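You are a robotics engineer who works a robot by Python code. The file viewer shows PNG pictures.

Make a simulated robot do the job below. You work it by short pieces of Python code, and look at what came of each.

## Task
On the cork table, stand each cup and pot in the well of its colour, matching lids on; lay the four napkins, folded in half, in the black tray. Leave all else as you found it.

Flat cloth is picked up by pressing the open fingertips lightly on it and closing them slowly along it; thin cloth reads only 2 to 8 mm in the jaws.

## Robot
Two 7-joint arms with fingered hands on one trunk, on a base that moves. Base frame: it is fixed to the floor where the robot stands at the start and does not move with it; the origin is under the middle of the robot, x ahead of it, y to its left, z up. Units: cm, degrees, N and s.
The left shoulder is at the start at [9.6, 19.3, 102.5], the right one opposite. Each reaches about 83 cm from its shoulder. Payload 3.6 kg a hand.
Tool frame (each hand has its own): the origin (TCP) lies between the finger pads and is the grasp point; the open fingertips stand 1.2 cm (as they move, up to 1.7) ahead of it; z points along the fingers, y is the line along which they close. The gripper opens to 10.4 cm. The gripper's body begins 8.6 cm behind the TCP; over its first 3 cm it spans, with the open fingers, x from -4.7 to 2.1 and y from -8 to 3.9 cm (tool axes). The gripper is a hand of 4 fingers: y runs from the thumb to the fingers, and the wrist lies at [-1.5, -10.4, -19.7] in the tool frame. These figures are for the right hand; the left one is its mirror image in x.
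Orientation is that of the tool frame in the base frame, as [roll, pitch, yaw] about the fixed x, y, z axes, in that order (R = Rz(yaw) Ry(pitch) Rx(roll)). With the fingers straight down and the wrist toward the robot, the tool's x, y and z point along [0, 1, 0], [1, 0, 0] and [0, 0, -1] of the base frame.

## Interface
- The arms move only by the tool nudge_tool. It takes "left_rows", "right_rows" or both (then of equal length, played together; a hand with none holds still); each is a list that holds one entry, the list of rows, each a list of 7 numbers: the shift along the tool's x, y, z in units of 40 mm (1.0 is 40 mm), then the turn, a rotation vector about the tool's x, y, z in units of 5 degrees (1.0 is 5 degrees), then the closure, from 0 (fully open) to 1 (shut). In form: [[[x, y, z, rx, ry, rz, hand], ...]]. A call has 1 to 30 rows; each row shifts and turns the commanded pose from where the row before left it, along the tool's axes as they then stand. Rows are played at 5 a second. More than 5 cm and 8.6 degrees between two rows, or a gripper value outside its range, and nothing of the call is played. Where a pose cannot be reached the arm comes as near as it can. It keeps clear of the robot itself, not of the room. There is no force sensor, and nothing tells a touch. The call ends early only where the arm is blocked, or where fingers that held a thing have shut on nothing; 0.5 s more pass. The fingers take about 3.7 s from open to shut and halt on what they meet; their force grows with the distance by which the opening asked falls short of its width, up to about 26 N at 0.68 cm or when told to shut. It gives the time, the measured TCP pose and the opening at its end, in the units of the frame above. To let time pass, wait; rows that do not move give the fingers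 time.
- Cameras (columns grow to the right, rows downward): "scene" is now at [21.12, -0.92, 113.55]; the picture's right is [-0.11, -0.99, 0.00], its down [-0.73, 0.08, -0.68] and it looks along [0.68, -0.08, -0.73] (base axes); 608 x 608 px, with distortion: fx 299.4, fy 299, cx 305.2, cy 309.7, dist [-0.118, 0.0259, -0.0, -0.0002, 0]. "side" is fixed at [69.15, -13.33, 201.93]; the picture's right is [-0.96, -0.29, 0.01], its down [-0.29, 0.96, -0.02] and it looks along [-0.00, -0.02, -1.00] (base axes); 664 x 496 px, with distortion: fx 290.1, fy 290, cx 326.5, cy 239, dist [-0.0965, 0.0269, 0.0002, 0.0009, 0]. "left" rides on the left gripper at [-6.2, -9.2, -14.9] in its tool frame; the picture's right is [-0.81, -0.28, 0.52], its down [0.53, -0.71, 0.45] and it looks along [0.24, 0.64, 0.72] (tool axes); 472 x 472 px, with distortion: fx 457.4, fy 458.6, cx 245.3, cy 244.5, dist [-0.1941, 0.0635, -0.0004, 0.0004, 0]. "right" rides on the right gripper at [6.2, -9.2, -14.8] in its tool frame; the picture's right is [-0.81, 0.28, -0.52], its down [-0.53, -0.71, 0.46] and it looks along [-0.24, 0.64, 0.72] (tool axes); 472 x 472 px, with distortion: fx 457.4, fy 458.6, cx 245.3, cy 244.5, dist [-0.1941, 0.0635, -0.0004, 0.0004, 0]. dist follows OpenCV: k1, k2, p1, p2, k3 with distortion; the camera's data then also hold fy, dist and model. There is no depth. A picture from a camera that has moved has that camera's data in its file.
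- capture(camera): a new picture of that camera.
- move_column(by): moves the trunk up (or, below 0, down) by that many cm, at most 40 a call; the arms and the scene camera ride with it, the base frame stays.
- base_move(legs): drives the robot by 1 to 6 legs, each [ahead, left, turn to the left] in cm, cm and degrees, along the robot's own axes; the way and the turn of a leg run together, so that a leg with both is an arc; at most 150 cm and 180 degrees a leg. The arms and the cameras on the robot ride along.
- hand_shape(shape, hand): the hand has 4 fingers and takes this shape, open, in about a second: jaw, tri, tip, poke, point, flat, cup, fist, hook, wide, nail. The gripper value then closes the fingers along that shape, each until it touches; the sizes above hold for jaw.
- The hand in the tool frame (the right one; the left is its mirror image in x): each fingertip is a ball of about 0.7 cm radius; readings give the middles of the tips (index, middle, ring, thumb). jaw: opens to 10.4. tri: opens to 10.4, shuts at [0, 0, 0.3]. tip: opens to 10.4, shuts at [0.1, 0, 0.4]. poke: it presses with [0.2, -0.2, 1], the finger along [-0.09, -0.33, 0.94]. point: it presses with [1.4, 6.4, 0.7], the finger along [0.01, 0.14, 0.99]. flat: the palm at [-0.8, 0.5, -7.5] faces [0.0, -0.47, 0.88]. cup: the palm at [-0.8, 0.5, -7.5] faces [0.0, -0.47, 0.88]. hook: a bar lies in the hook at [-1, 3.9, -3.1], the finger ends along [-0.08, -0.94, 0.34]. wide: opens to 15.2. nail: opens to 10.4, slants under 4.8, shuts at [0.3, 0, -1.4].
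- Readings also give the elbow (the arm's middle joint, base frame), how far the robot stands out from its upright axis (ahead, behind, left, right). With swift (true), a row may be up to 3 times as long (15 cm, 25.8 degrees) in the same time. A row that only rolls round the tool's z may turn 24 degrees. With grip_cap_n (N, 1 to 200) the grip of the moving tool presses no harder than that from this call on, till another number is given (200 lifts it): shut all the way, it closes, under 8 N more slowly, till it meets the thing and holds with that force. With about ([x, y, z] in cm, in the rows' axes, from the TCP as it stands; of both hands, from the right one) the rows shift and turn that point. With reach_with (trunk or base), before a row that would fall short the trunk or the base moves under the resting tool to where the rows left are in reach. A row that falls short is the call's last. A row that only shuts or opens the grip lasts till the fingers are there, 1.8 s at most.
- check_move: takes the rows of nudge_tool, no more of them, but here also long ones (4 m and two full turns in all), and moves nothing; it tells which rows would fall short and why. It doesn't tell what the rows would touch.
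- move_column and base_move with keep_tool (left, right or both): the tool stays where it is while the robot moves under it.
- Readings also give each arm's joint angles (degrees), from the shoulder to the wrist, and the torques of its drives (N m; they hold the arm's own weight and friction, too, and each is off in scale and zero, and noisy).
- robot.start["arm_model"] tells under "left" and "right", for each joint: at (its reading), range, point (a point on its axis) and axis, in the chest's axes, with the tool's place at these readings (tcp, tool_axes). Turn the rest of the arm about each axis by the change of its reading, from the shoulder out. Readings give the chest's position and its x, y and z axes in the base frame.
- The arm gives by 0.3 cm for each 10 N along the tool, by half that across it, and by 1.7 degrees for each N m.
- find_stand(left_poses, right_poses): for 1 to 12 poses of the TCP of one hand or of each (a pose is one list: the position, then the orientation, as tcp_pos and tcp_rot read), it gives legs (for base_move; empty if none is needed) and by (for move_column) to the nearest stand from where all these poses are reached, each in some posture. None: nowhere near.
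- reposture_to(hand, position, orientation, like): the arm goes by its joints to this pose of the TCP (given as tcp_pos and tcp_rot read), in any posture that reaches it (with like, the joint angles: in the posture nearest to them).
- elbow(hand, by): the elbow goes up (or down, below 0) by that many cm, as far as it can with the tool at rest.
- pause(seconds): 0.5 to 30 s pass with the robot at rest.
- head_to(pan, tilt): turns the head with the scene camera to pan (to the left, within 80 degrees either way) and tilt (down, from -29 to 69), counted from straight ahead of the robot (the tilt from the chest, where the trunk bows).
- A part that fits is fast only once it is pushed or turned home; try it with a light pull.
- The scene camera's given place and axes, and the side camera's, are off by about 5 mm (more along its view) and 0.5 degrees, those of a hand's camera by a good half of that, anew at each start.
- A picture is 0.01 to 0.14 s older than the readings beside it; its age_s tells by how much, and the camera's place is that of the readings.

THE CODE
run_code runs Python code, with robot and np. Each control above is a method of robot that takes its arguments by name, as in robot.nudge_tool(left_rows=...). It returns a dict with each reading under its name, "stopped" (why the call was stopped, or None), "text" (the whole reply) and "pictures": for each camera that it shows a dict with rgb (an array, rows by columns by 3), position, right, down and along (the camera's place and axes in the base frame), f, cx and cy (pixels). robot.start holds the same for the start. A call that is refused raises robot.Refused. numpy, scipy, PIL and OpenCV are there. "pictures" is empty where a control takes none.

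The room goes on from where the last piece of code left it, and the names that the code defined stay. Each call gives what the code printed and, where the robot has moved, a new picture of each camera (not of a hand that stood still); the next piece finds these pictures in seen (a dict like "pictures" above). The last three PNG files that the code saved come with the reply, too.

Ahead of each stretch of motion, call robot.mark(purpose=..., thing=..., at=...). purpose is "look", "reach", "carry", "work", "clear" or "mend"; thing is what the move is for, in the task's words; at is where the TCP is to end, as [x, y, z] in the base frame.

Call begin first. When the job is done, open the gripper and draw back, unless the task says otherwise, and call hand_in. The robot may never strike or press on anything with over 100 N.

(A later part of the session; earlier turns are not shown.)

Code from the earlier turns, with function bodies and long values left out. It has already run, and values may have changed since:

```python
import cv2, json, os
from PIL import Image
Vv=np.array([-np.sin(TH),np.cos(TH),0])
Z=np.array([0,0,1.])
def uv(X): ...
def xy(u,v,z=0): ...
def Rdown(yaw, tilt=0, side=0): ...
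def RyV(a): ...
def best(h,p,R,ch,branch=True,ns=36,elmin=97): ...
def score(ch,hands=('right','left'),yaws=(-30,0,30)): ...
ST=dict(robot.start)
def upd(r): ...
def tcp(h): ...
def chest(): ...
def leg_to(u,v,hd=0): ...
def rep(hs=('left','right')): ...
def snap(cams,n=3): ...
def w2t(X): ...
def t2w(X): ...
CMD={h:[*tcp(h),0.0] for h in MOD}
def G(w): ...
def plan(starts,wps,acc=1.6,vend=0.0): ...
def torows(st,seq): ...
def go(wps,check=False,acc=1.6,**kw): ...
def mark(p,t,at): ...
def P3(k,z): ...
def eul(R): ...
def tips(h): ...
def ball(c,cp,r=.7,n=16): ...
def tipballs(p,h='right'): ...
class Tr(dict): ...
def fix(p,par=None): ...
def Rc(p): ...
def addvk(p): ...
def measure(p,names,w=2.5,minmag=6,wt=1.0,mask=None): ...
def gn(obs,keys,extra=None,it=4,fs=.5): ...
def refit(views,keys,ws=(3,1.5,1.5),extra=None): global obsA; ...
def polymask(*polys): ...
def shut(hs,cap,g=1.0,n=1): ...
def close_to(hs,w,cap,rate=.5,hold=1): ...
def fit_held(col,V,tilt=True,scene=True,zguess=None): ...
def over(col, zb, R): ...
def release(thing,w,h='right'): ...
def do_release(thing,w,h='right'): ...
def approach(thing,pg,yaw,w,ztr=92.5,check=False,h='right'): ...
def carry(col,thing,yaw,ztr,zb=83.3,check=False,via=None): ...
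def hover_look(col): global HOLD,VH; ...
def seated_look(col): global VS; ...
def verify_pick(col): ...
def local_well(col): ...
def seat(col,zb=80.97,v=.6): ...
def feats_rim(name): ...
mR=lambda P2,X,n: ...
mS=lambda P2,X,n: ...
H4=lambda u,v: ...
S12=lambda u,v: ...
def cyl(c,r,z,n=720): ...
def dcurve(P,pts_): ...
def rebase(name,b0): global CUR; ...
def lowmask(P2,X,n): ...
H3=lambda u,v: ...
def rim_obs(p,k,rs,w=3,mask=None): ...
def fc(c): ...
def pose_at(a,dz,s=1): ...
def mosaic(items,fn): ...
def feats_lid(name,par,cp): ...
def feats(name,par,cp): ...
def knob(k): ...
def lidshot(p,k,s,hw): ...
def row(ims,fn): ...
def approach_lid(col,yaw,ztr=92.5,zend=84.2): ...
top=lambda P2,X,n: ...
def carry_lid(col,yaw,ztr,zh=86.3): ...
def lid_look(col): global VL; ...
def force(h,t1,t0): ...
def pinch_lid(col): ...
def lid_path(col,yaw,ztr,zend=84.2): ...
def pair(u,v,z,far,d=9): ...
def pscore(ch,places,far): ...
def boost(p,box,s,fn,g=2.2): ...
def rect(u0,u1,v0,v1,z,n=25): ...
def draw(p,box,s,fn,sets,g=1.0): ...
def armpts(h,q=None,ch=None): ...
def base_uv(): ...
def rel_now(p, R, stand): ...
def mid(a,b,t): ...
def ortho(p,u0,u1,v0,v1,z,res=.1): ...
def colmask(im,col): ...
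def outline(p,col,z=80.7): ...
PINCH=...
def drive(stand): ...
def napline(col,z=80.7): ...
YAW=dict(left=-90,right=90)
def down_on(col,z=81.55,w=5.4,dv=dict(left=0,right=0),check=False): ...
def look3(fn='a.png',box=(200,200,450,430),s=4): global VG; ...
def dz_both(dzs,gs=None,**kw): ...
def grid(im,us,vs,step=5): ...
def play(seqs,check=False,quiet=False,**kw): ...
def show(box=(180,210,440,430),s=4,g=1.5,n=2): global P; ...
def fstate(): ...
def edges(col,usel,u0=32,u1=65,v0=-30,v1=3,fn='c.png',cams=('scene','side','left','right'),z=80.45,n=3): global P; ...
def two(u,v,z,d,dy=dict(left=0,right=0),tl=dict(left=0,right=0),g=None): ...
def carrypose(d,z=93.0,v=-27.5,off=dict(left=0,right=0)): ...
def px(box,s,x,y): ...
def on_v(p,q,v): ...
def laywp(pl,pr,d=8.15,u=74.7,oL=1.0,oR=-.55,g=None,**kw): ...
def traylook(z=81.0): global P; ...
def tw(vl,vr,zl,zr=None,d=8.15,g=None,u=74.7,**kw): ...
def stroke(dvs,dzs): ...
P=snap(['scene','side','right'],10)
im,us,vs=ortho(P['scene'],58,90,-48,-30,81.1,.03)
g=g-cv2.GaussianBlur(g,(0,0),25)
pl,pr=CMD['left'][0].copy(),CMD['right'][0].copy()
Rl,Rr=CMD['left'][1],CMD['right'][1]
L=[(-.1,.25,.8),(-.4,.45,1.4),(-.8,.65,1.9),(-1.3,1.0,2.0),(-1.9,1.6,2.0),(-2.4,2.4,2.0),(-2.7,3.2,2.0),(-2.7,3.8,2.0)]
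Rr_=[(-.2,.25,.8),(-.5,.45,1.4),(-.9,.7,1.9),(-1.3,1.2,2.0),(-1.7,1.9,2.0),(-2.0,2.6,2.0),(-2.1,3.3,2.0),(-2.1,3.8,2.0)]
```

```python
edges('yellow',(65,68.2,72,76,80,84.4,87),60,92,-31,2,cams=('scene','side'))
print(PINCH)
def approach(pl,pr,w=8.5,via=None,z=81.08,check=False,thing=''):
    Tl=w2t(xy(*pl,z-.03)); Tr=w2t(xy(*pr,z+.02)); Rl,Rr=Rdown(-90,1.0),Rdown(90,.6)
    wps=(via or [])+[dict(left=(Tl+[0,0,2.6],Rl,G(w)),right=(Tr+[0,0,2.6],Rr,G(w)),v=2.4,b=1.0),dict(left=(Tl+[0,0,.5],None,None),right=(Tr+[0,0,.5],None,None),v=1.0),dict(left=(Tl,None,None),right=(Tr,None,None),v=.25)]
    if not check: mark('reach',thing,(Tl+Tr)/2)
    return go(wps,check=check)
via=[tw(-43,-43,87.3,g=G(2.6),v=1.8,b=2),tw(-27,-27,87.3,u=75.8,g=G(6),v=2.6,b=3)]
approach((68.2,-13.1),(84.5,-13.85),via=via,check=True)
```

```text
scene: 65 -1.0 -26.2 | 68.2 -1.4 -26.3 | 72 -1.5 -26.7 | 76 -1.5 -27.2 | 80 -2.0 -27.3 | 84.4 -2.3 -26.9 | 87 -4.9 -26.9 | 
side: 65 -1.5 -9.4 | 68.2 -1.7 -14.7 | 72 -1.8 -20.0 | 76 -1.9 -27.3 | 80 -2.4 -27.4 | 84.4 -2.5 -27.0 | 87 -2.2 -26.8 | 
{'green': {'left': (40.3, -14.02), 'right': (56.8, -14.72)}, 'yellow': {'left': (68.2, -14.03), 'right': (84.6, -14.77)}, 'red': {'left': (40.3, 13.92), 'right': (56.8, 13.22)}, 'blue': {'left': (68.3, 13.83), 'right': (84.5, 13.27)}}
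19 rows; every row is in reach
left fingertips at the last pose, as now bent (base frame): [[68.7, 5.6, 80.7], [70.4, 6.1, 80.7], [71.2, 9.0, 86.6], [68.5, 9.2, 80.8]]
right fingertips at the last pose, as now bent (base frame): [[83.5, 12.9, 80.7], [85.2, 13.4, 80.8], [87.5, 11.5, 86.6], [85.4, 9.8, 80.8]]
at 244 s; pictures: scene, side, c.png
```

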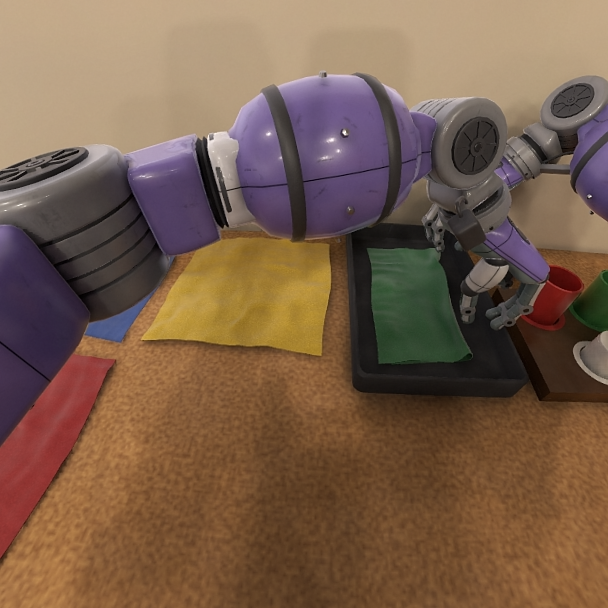

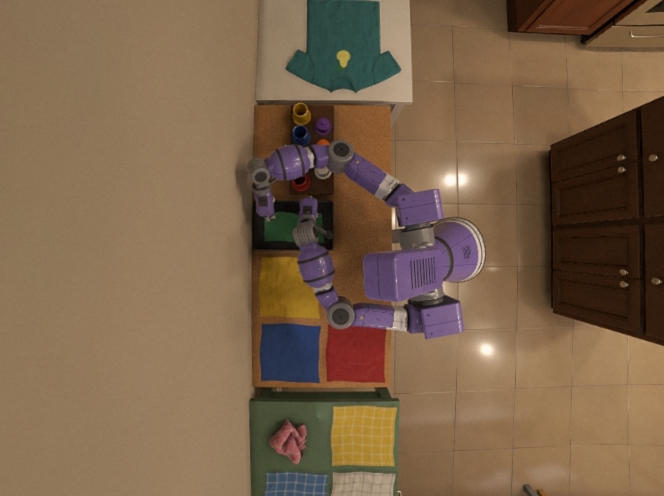

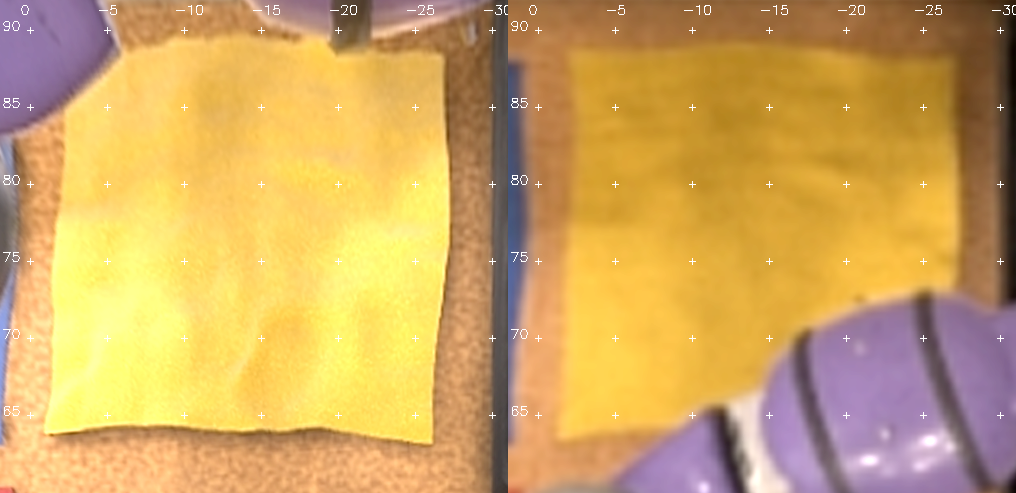

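```python
approach((68.2,-13.05),(84.5,-13.8),via=via,thing='yellow napkin')
fstate(); show((130,180,400,400),4,n=1)
```

```text
left rows 19 err [ 0.08 -0.06  0.08] [ 0.1  0.  -0.1]
right rows 19 err [0.04 0.03 0.05] [ 0.2 -0.  -0.1]
t 248.0 stopped None base [ 18.88 -27.84] 9.9 chest [33.32, -17.43, 103.84]
left [ 68.26 -13.17  81.13] yaw -90.1 zaxis [-0.0, -0.016, -1.0] w 8.42 q [118.8, 41.0, -82.6, 94.5, 113.4, -67.6, -52.2]
right [ 84.52 -13.84  81.15] yaw 89.9 zaxis [0.002, 0.014, -1.0] w 8.35 q [117.7, 7.9, -69.7, 41.7, 99.0, -71.2, -52.4]
left [ 1.6 -0.3 -0.3] [[-0.94, 4.9, 0.38], [0.73, 4.96, 0.34], [2.51, -0.73, -5.44], [0.13, -5.06, 0.33]] [80.83 80.87 86.56 80.72]
right [ 1.1 -2.6 -2.1] [[0.96, 4.94, 0.42], [-0.79, 4.93, 0.34], [-2.45, -0.68, -5.49], [0.04, -5.14, 0.27]] [80.8  80.88 86.63 80.81]
at 248 s; pictures: scene, right, left, side, a.png, b.png
```

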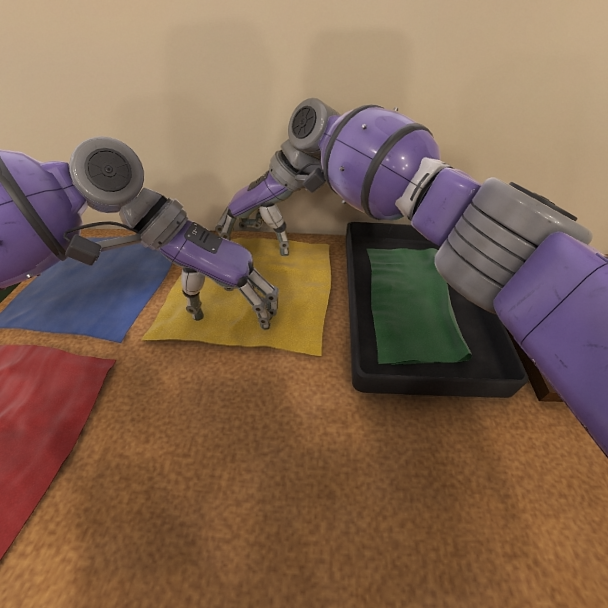

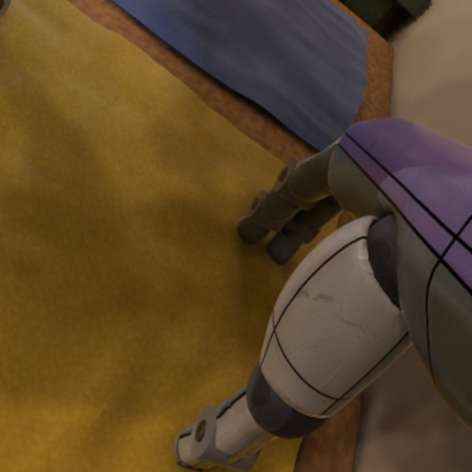

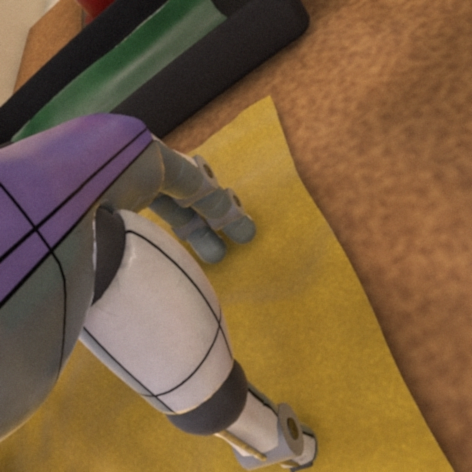

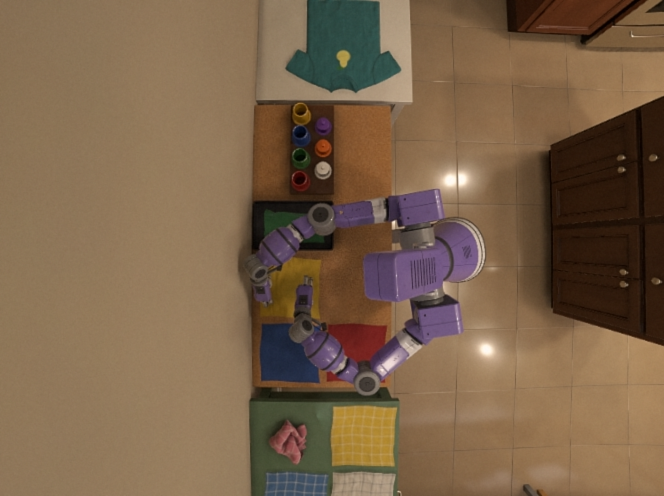

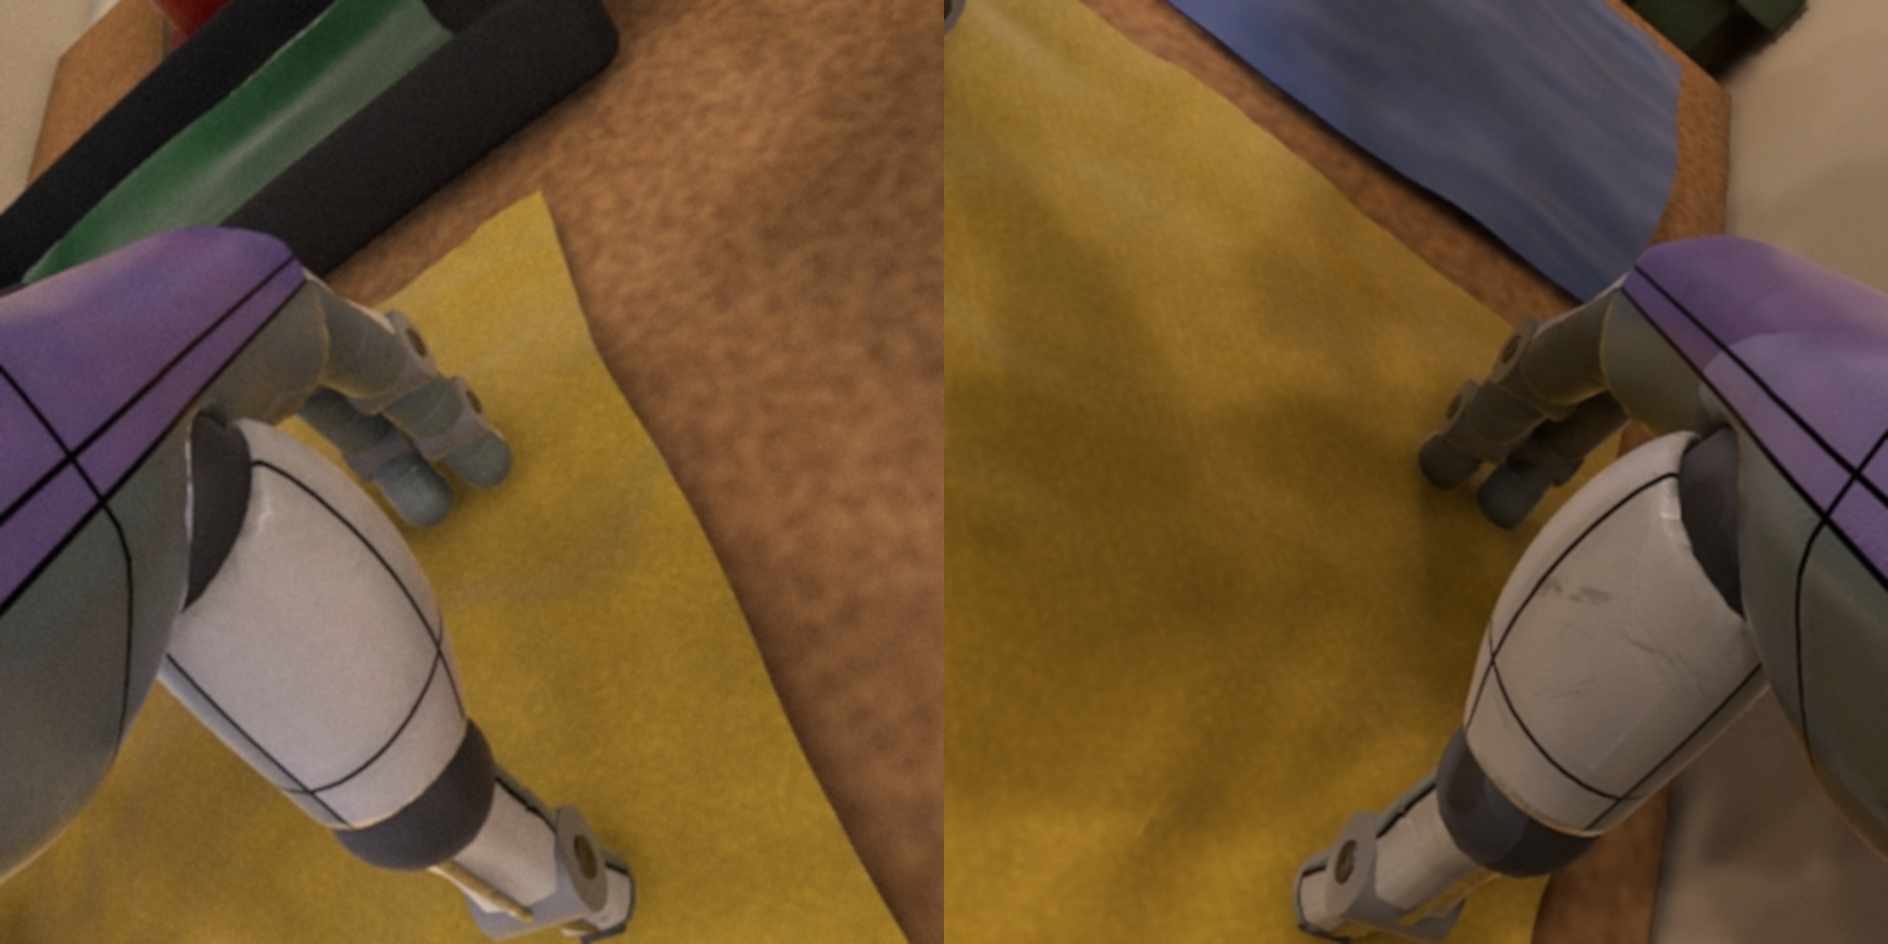

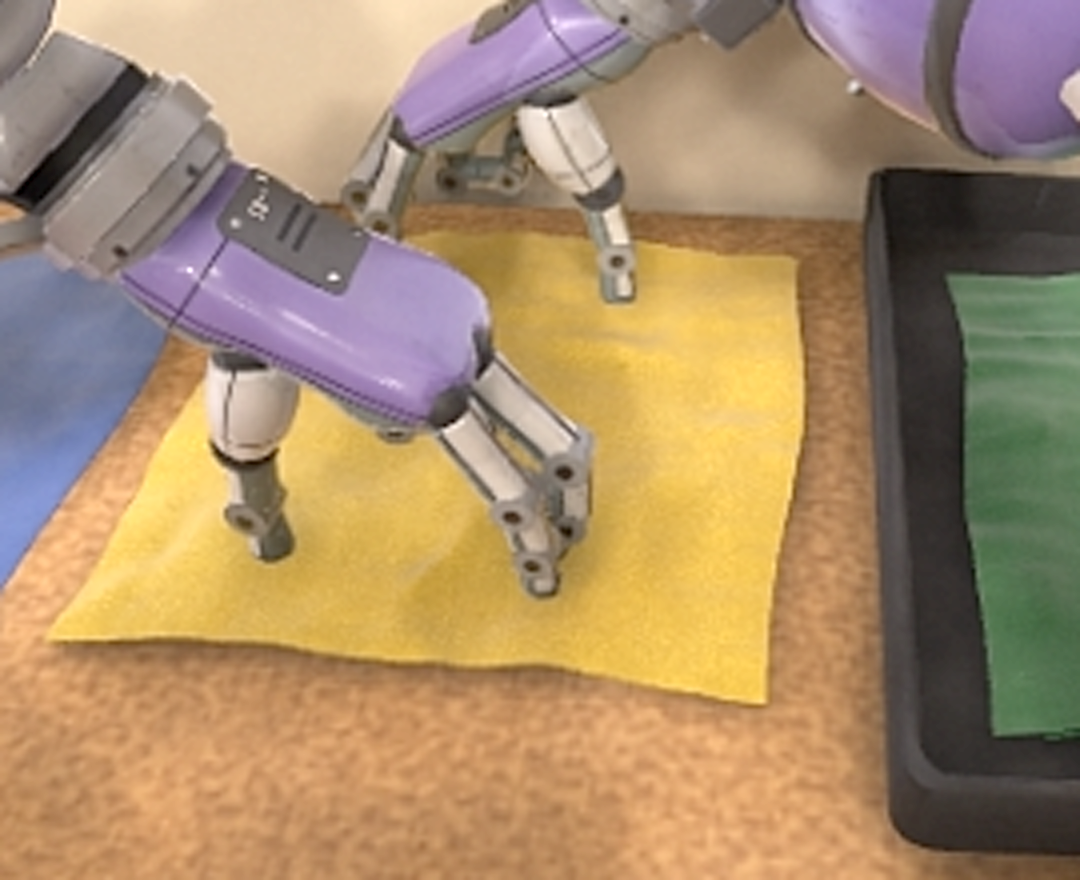

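```python
def gather(thing,dzl,dzr,tl=.6,tr=.6,cap=6,ease=.2):
    pl,pr=CMD['left'][0]+dzl*Z,CMD['right'][0]+dzr*Z; Rl,Rr=Rdown(-90,tl),Rdown(90,tr)
    mark('work',thing,(pl+pr)/2)
    g0={h:CMD[h][2] for h in YAW}
    zs=[0,0]+[.004*i for i in range(1,12)]+[.044+(ease-.044)*k for k in (.35,.7,1,1,1,1)]
    play({h:[(p+z*Z,R,g0[h] if i<2 else 1.0) for i,z in enumerate(zs)] for h,p,R in (('left',pl,Rl),('right',pr,Rr))},grip_cap_n=cap)
    fstate()
    for h in YAW: print(h,[uv(t).round(2) for t in tips(h)])
t0={h:np.array(ST[h+'_joint torques']) for h in YAW}
gather('yellow napkin',-.09,-.13)
show((130,180,400,400),4,n=1)
edges('yellow',(65,68.2,72,76,80,84.4,87),60,92,-30,0)
```

```text
left rows 19 err [-0.01 -0.11  0.16] [ 0.  -0.1 -0.1]
right rows 19 err [-0.01  0.04  0.04] [ 0.2 -0.  -0.1]
t 255.6 stopped None base [ 18.88 -27.84] 9.9 chest [33.3, -17.44, 103.83]
left [ 68.18 -13.22  81.32] yaw -90.1 zaxis [0.002, -0.01, -1.0] w 0.0 q [119.1, 41.0, -82.6, 94.8, 113.2, -67.7, -51.7]
right [ 84.47 -13.83  81.21] yaw 89.9 zaxis [0.002, 0.014, -1.0] w 0.26 q [117.7, 7.9, -69.6, 41.9, 98.9, -71.2, -52.3]
left [ 0.1 -1.9  2.6] [[-0.79, 0.07, 0.37], [0.95, 0.22, 0.44], [2.57, -0.49, -6.56], [0.1, -1.35, 0.36]] [80.95 80.88 87.88 80.95]
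right [-1.1  1.5  1.2] [[0.84, -0.01, 0.34], [-0.97, -0.28, 0.3], [-2.51, -0.44, -6.6], [-0.04, -1.68, 0.26]] [80.87 80.91 87.81 80.93]
left [array([ 67.4 , -13.23,  80.95]), array([ 69.14, -13.38,  80.88]), array([ 70.75, -12.6 ,  87.88]), array([ 68.29, -11.81,  80.95])]
right [array([ 83.65, -13.77,  80.87]), array([ 85.46, -14.04,  80.91]), array([ 86.99, -14.3 ,  87.81]), array([ 84.53, -15.44,  80.93])]
scene: 65 -5.1 -23.4 | 68.2 -5.5 -23.4 | 72 -5.5 -23.8 | 76 -7.2 -24.1 | 80 -14.0 -24.1 | 84.4 -13.1 -23.5 | 87 -12.8 -23.2 | 
side: 65 -5.6 -23.4 | 68.2 -16.2 -23.6 | 72 -15.8 -23.9 | 76 -6.0 -24.1 | 80 -6.6 -22.2 | 84.4 -7.1 -22.4 | 87 -6.9 -7.8 | 
left: 65 -5.7 -23.9 | 68.2 -7.1 -23.7 | 72 -8.6 -12.1 | 76 -10.1 -16.0 | 80 -11.4 -17.9 | 84.4 -12.9 -15.8 | 
right: 68.2 -2.2 -6.2 | 72 -5.5 -11.3 | 76 -5.8 -17.1 | 80 -6.5 -21.8 | 84.4 -7.4 -19.9 | 87 -15.8 -18.9 |
at 256 s; pictures: scene, right, left, side, a.png, b.png, c.png
```

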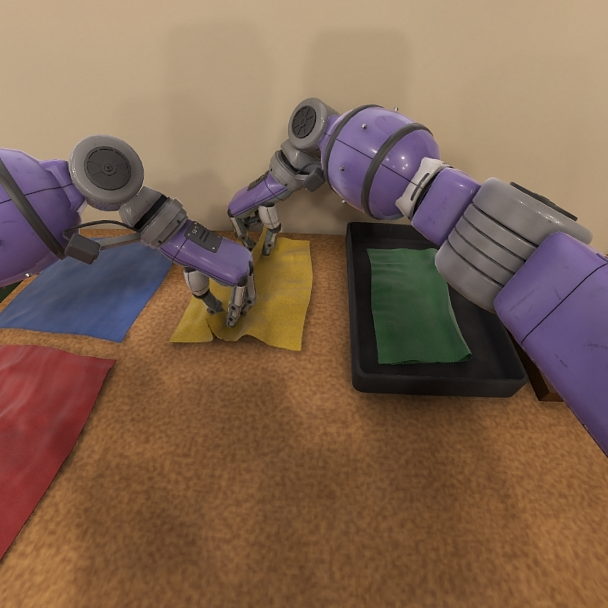

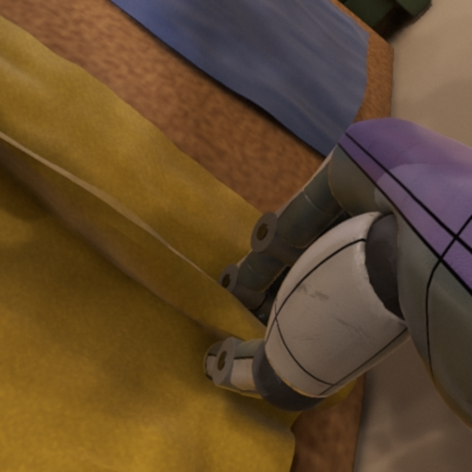

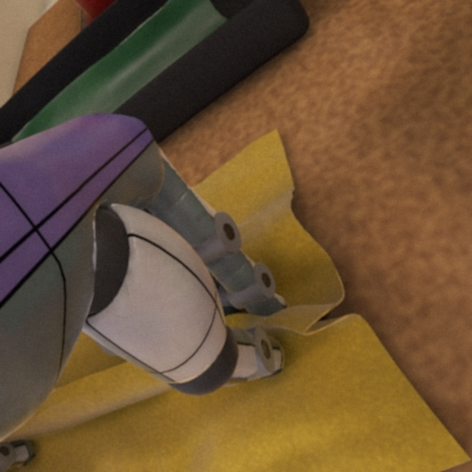

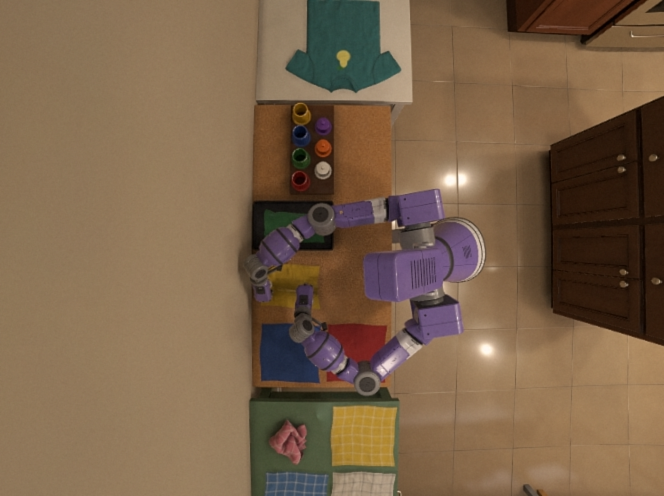

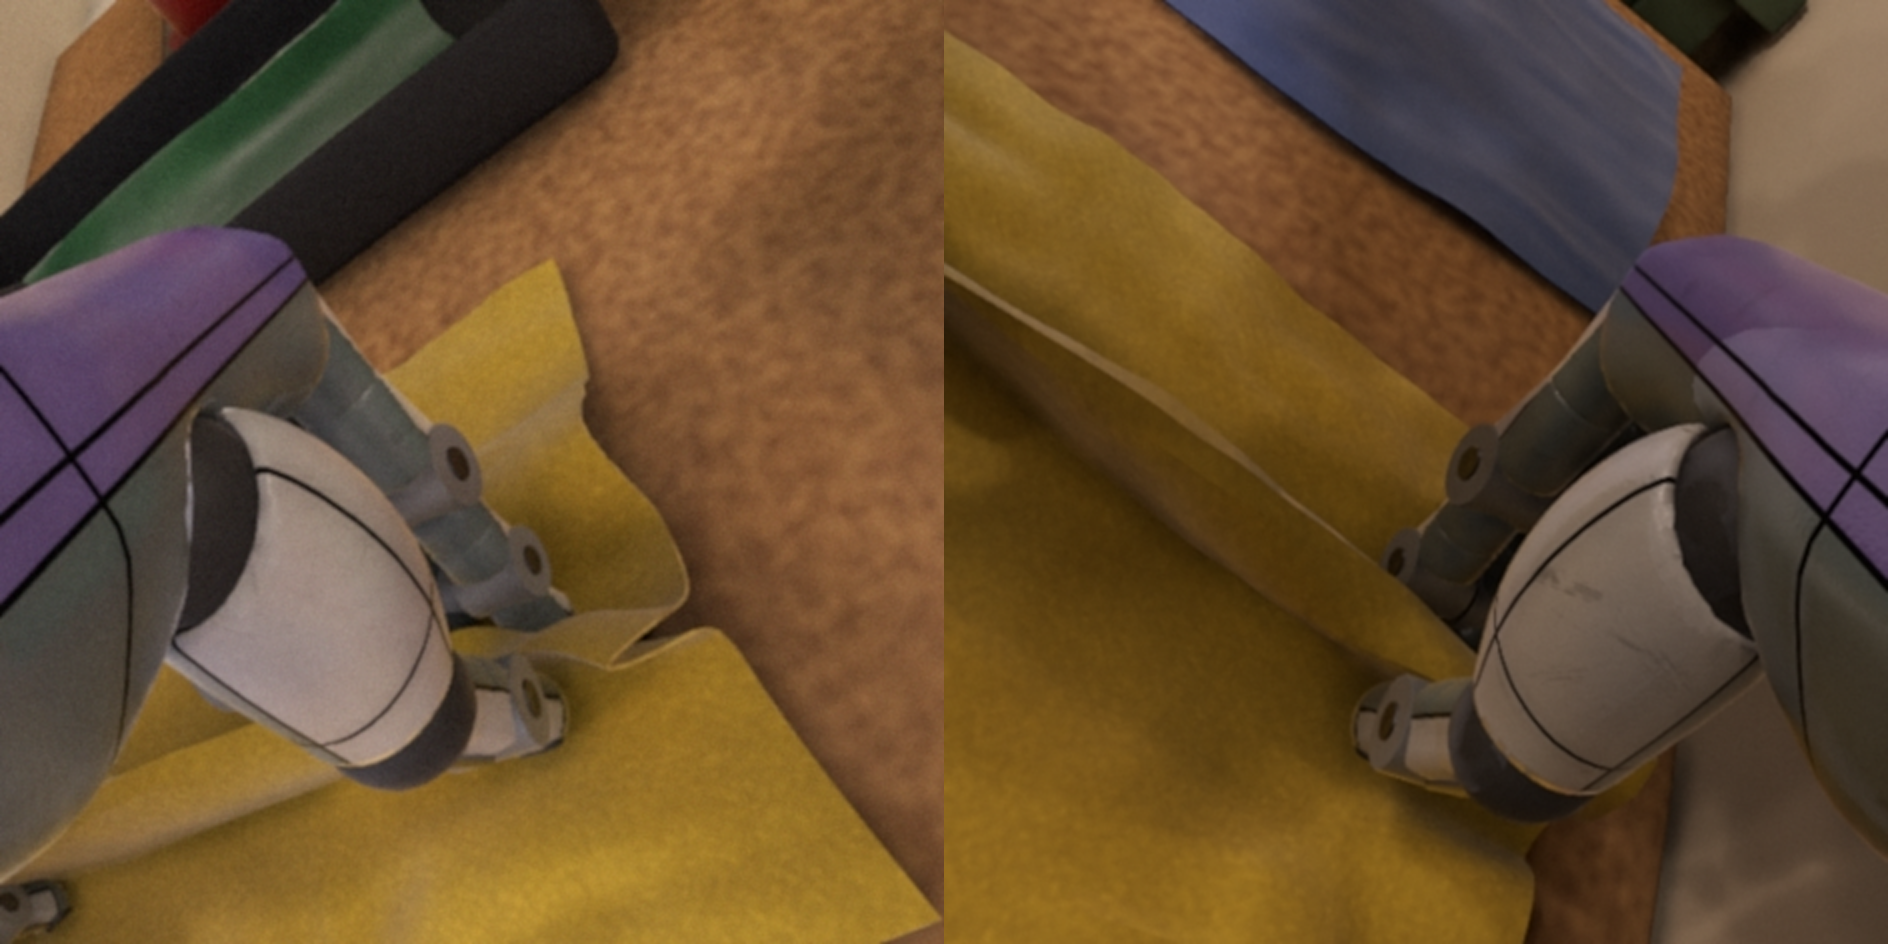

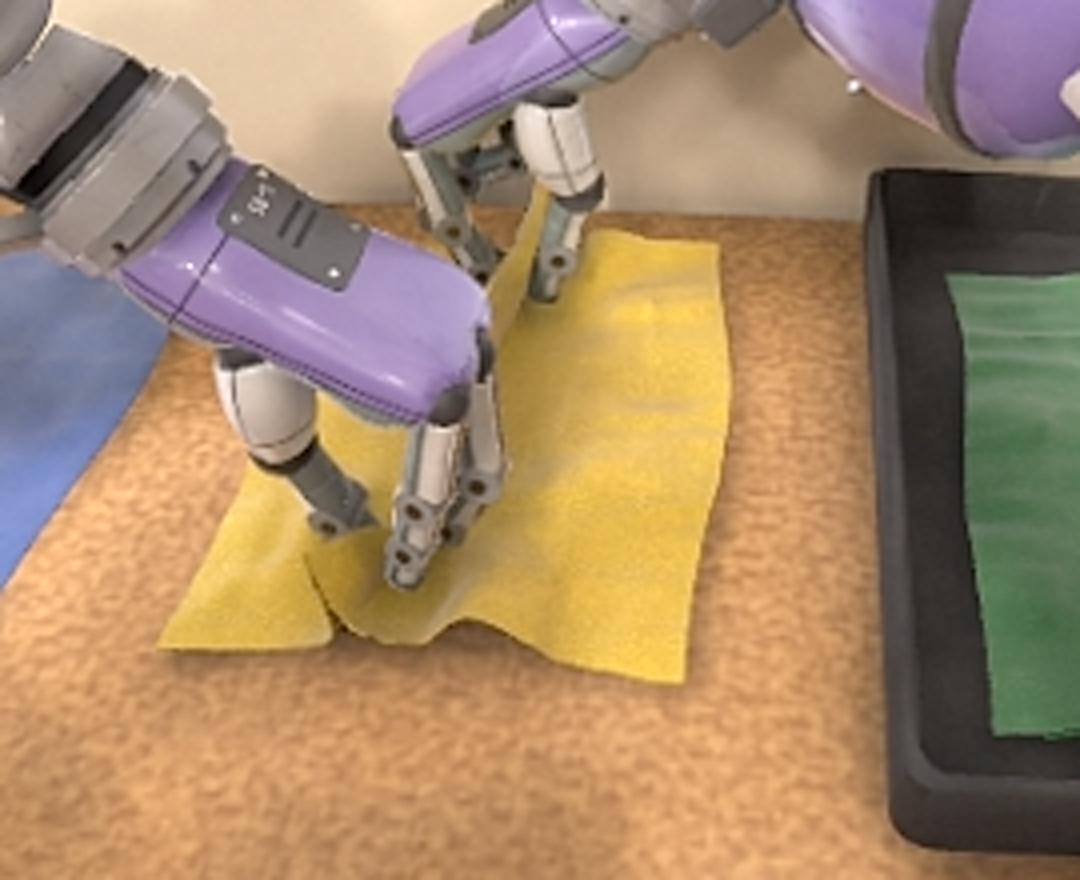

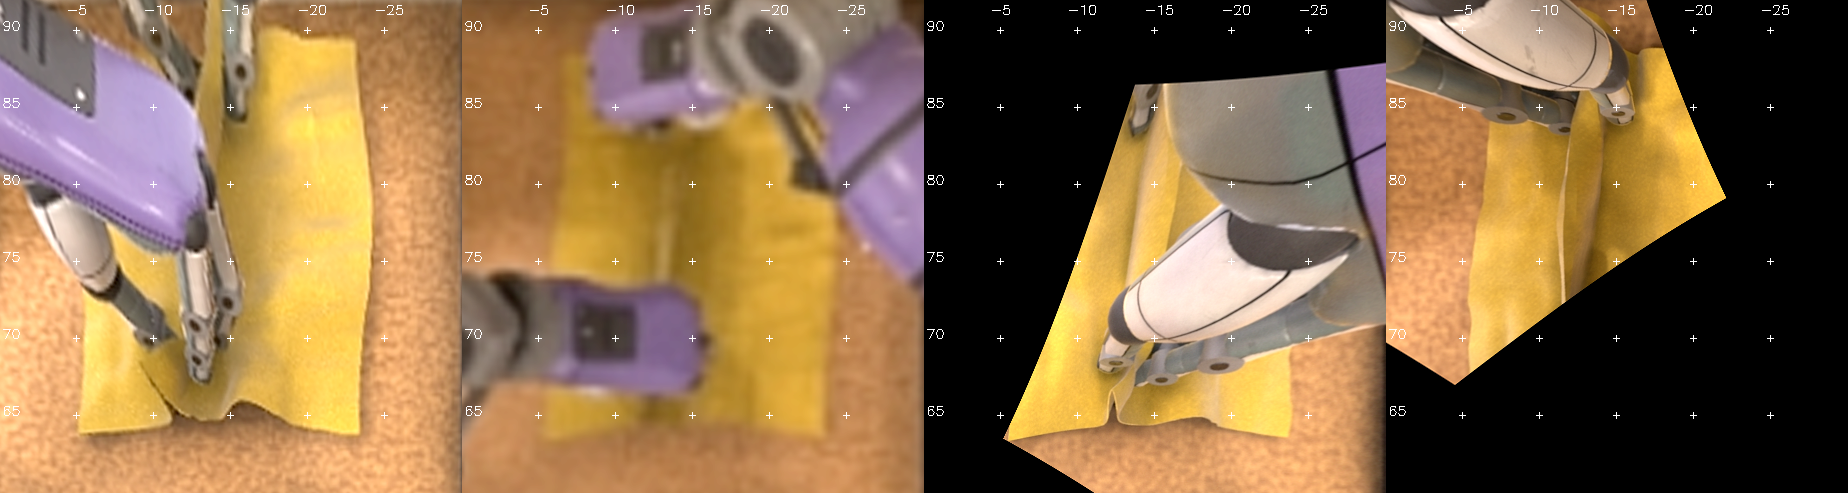

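```python
Tl=w2t(xy(68.2,-14.4,80.96)); Rl=Rdown(-90,.4)
mark('mend','yellow napkin',Tl)
p0=CMD['left'][0].copy()
S=[(0.0,.25,.8),(.15,.55,1.5),(.35,.75,2.2),(.55,.8,2.9),(.75,.8,3.6),(.92,.7,4.2),(1,.45,4.2),(1,.2,4.2),(1,0,4.2),(1,0,4.2)]
seq=[(np.r_[p0[:2]+(Tl[:2]-p0[:2])*a,Tl[2]+z+(.2 if i==0 else 0)],Rl,G(w)) for i,(a,z,w) in enumerate(S)]
zs=[.004*i for i in range(1,7)]+[.08,.15,.2,.2,.2,.2]
seq+=[(Tl+z*Z,Rl,1.0) for z in zs]
play({'left':seq},grip_cap_n=6); fstate()
for h in YAW: print(h,[uv(t).round(2) for t in tips(h)])
show((130,180,400,400),4,n=1)
edges('yellow',(65,68.2,72,76,80,84.4,87),60,92,-30,0)
```

```text
left rows 22 err [0.04 0.01 0.14] [-0.  -0.2 -0.1]
t 262.1 stopped None base [ 18.88 -27.84] 9.9 chest [33.29, -17.43, 103.84]
left [ 68.22 -14.44  81.3 ] yaw -90.1 zaxis [0.003, -0.009, -1.0] w 0.0 q [118.9, 39.4, -82.4, 95.1, 112.0, -67.2, -49.8]
right [ 84.47 -13.82  81.2 ] yaw 89.9 zaxis [0.002, 0.014, -1.0] w 0.26 q [117.7, 7.9, -69.6, 41.8, 98.9, -71.2, -52.3]
left [-1.1  1.2  4.1] [[-0.88, 0.11, 0.25], [0.96, 0.16, 0.46], [2.57, -0.49, -6.56], [0.05, -1.39, 0.38]] [81.05 80.84 87.86 80.91]
right [-0.7  1.1  1. ] [[0.84, -0.01, 0.34], [-0.97, -0.28, 0.3], [-2.51, -0.44, -6.6], [-0.04, -1.68, 0.26]] [80.86 80.9  87.8  80.92]
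left [array([ 67.36, -14.5 ,  81.05]), array([ 69.2 , -14.55,  80.84]), array([ 70.78, -13.84,  87.86]), array([ 68.29, -13.  ,  80.91])]
right [array([ 83.65, -13.76,  80.86]), array([ 85.46, -14.03,  80.9 ]), array([ 86.98, -14.28,  87.8 ]), array([ 84.52, -15.43,  80.92])]
scene: 65 -6.9 -23.2 | 68.2 -6.8 -23.3 | 72 -6.7 -23.7 | 76 -8.9 -24.1 | 80 -15.7 -24.1 | 84.4 -14.9 -23.7 | 87 -13.2 -23.2 | 
side: 65 -7.2 -23.2 | 68.2 -17.4 -23.4 | 72 -17.1 -23.8 | 76 -7.1 -24.2 | 80 -7.1 -22.5 | 84.4 -6.9 -22.4 | 87 -6.7 -7.9 | 
left: 65 -7.3 -23.8 | 68.2 -8.3 -23.6 | 72 -9.8 -13.2 | 76 -11.3 -17.2 | 80 -12.6 -19.2 | 84.4 -15.8 -16.9 | 
right: 72 -6.6 -11.4 | 76 -6.7 -17.1 | 80 -7.0 -21.8 | 84.4 -7.4 -19.9 | 87 -15.8 -18.9 |
at 262 s; pictures: scene, left, side, a.png, b.png, c.png
```

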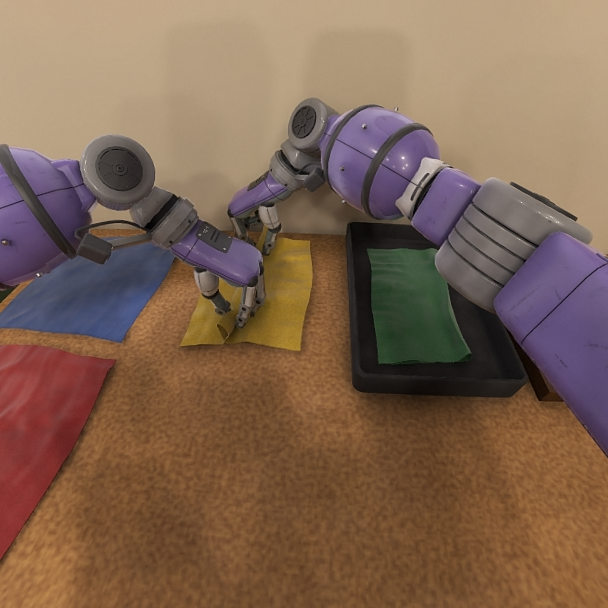

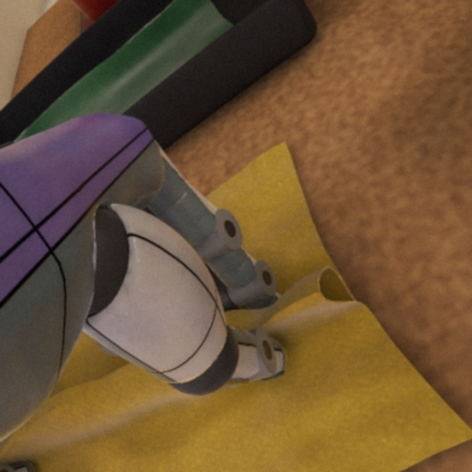

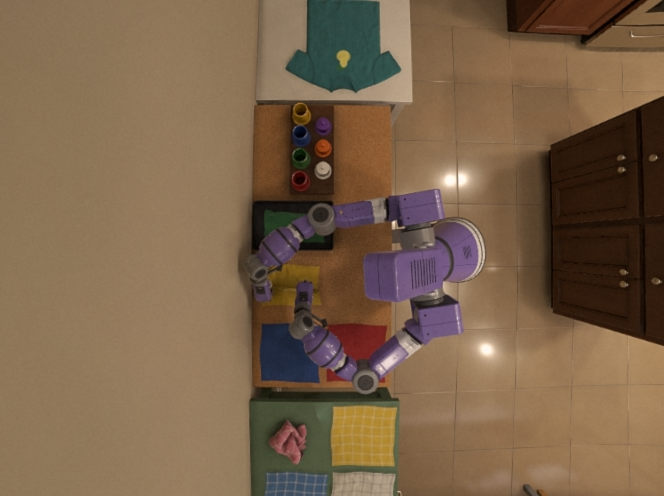

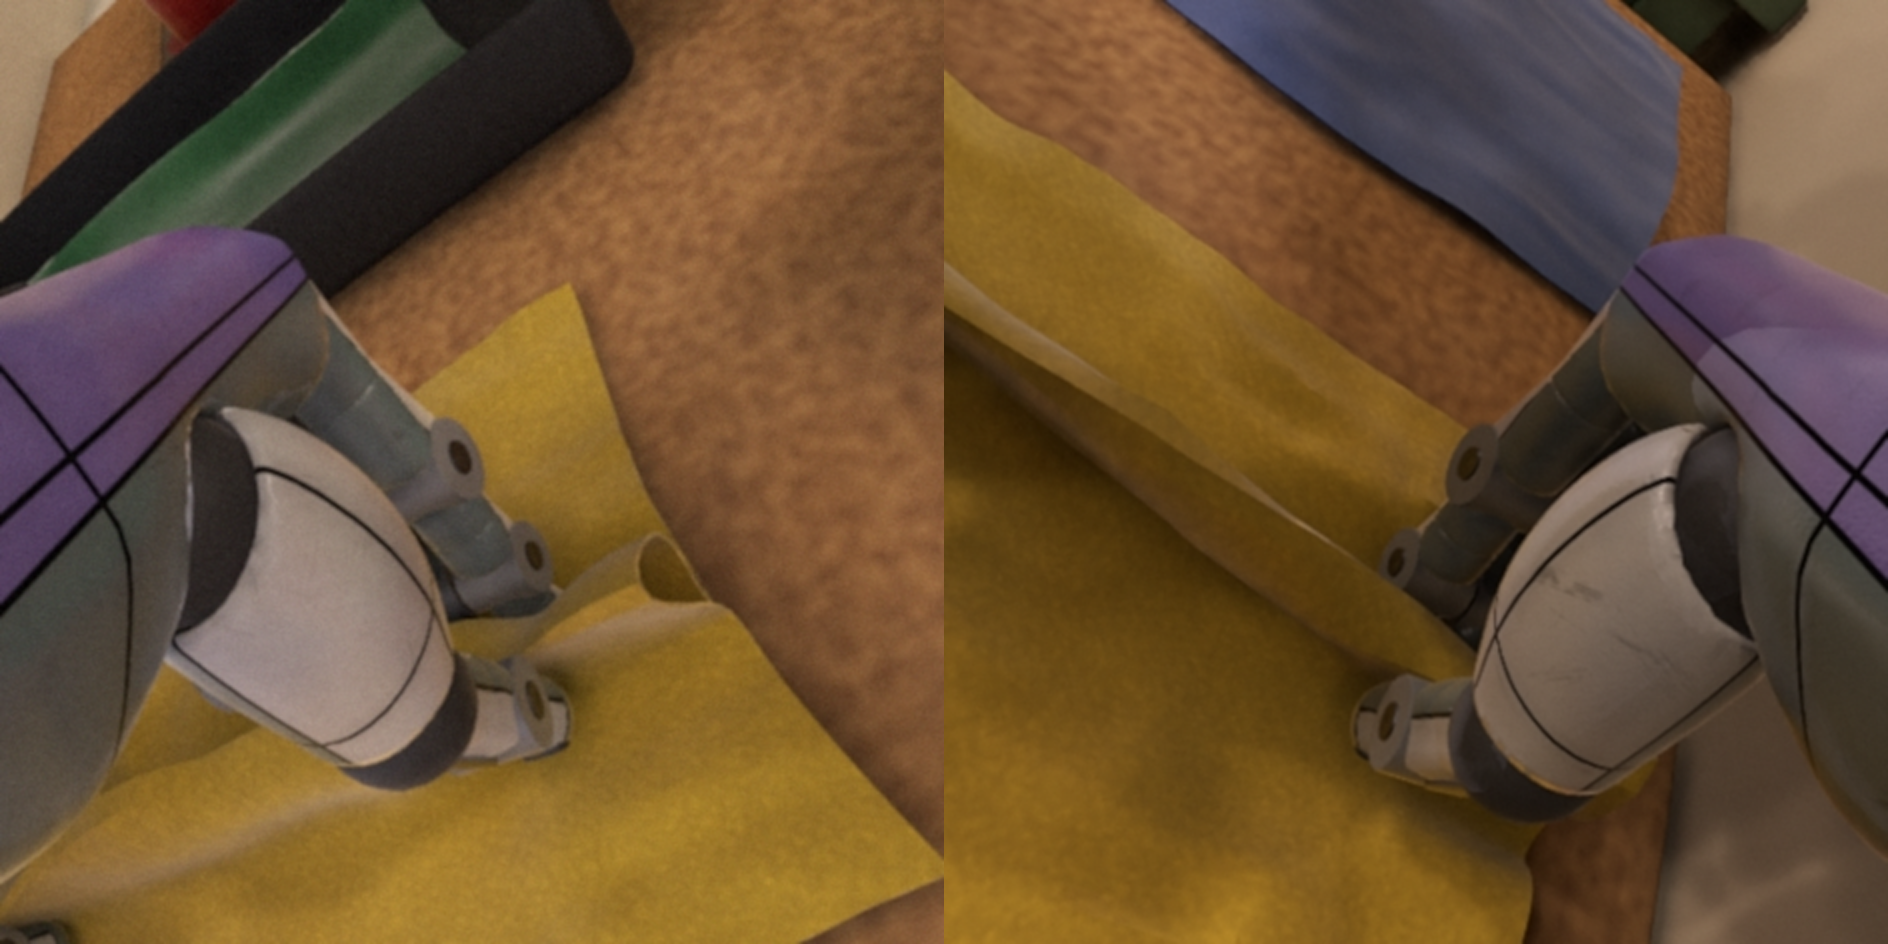

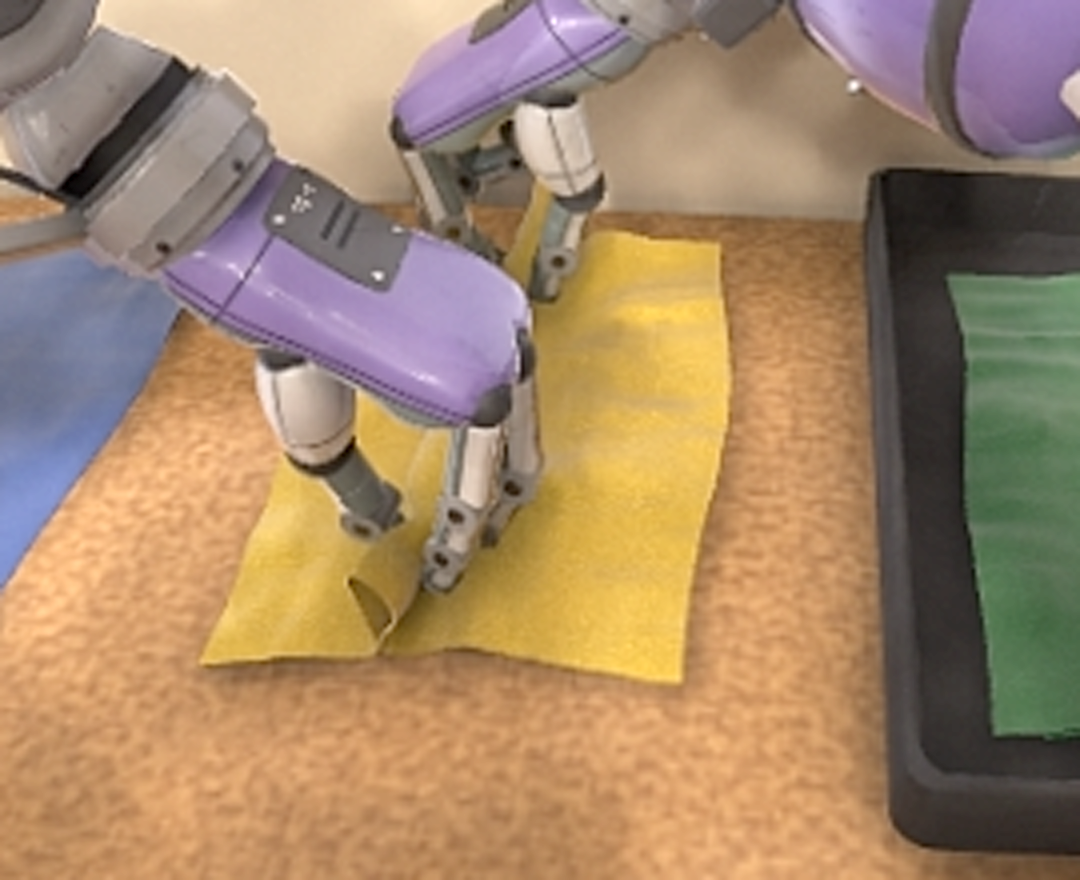

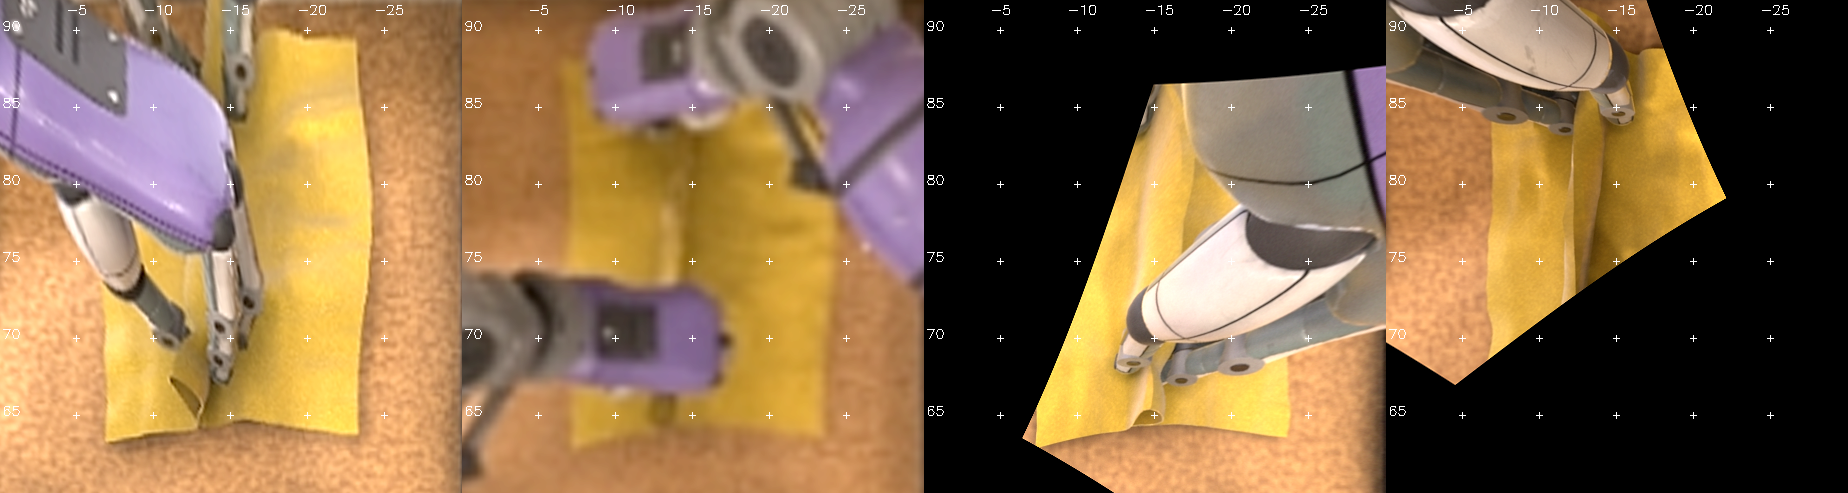

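```python
def pin(h):
    t=tips(h); m=(t[3]+(t[0]+t[1])/2)/2; return uv(m)
def offs(): return {h:float(pin(h)[1]-uv(t2w(tcp(h)[0]))[1]) for h in YAW}
O=offs(); print(O); d=np.linalg.norm(pin('left')-pin('right'))/2; print(d)
def lw(pl,pr,u=74.7,**kw): return laywp(pl,pr,d=d-.03,u=u,oL=O['left'],oR=O['right'],**kw)
wps=[dict(left=(CMD['left'][0]+[0,0,2.0],None,None),right=(CMD['right'][0]+[0,0,2.0],None,None),v=.8,b=.5),
     lw((-15.2,91.8),(-15.6,91.5),u=75.8,v=1.8,b=2.0),lw((-24,92.5),(-24,92.1),u=74.8,v=1.8)]
r=go(wps,check=True)
if 'every row is in reach' in r['text']:
    mark('carry','yellow napkin',xy(74.8,-24,92.3)); go(wps); rep(['left','right'])
    robot.capture(camera='scene'); show((200,130,480,410),4,n=1)
```

```text
{'left': 0.62423345022723, 'right': -0.9084023790677147}
8.140075131188935
13 rows; every row is in reach
left fingertips at the last pose, as now bent (base frame): [[70.2, -4.4, 92.2], [71.9, -3.9, 92.0], [73.3, -2.9, 99.1], [70.7, -2.7, 92.1]]
right fingertips at the last pose, as now bent (base frame): [[85.3, 2.0, 91.7], [87.0, 2.2, 91.7], [88.5, 2.6, 98.6], [86.5, 0.6, 91.8]]
left rows 13 err [ 0.06 -0.03  0.02] [ 0.  -0.1 -0.1]
right rows 13 err [ 0.03 -0.01 -0.11] [-0.2  0.1  0. ]
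t 265.2 stopped None base [ 18.88 -27.84] 9.9 chest [33.35, -17.41, 103.75]
left [ 66.73 -24.71  92.52] yaw -90.1 zaxis [0.002, -0.0, -1.0] w 0.0 q [133.1, 26.2, -81.1, 95.3, 115.6, -68.9, -31.5]
right [ 82.91 -23.16  91.99] yaw 90.0 zaxis [-0.003, -0.003, -1.0] w 0.22 q [125.7, 24.4, -67.7, 60.1, 104.1, -82.2, -44.0]
at 266 s; pictures: scene, right, left, side, a.png, b.png
```

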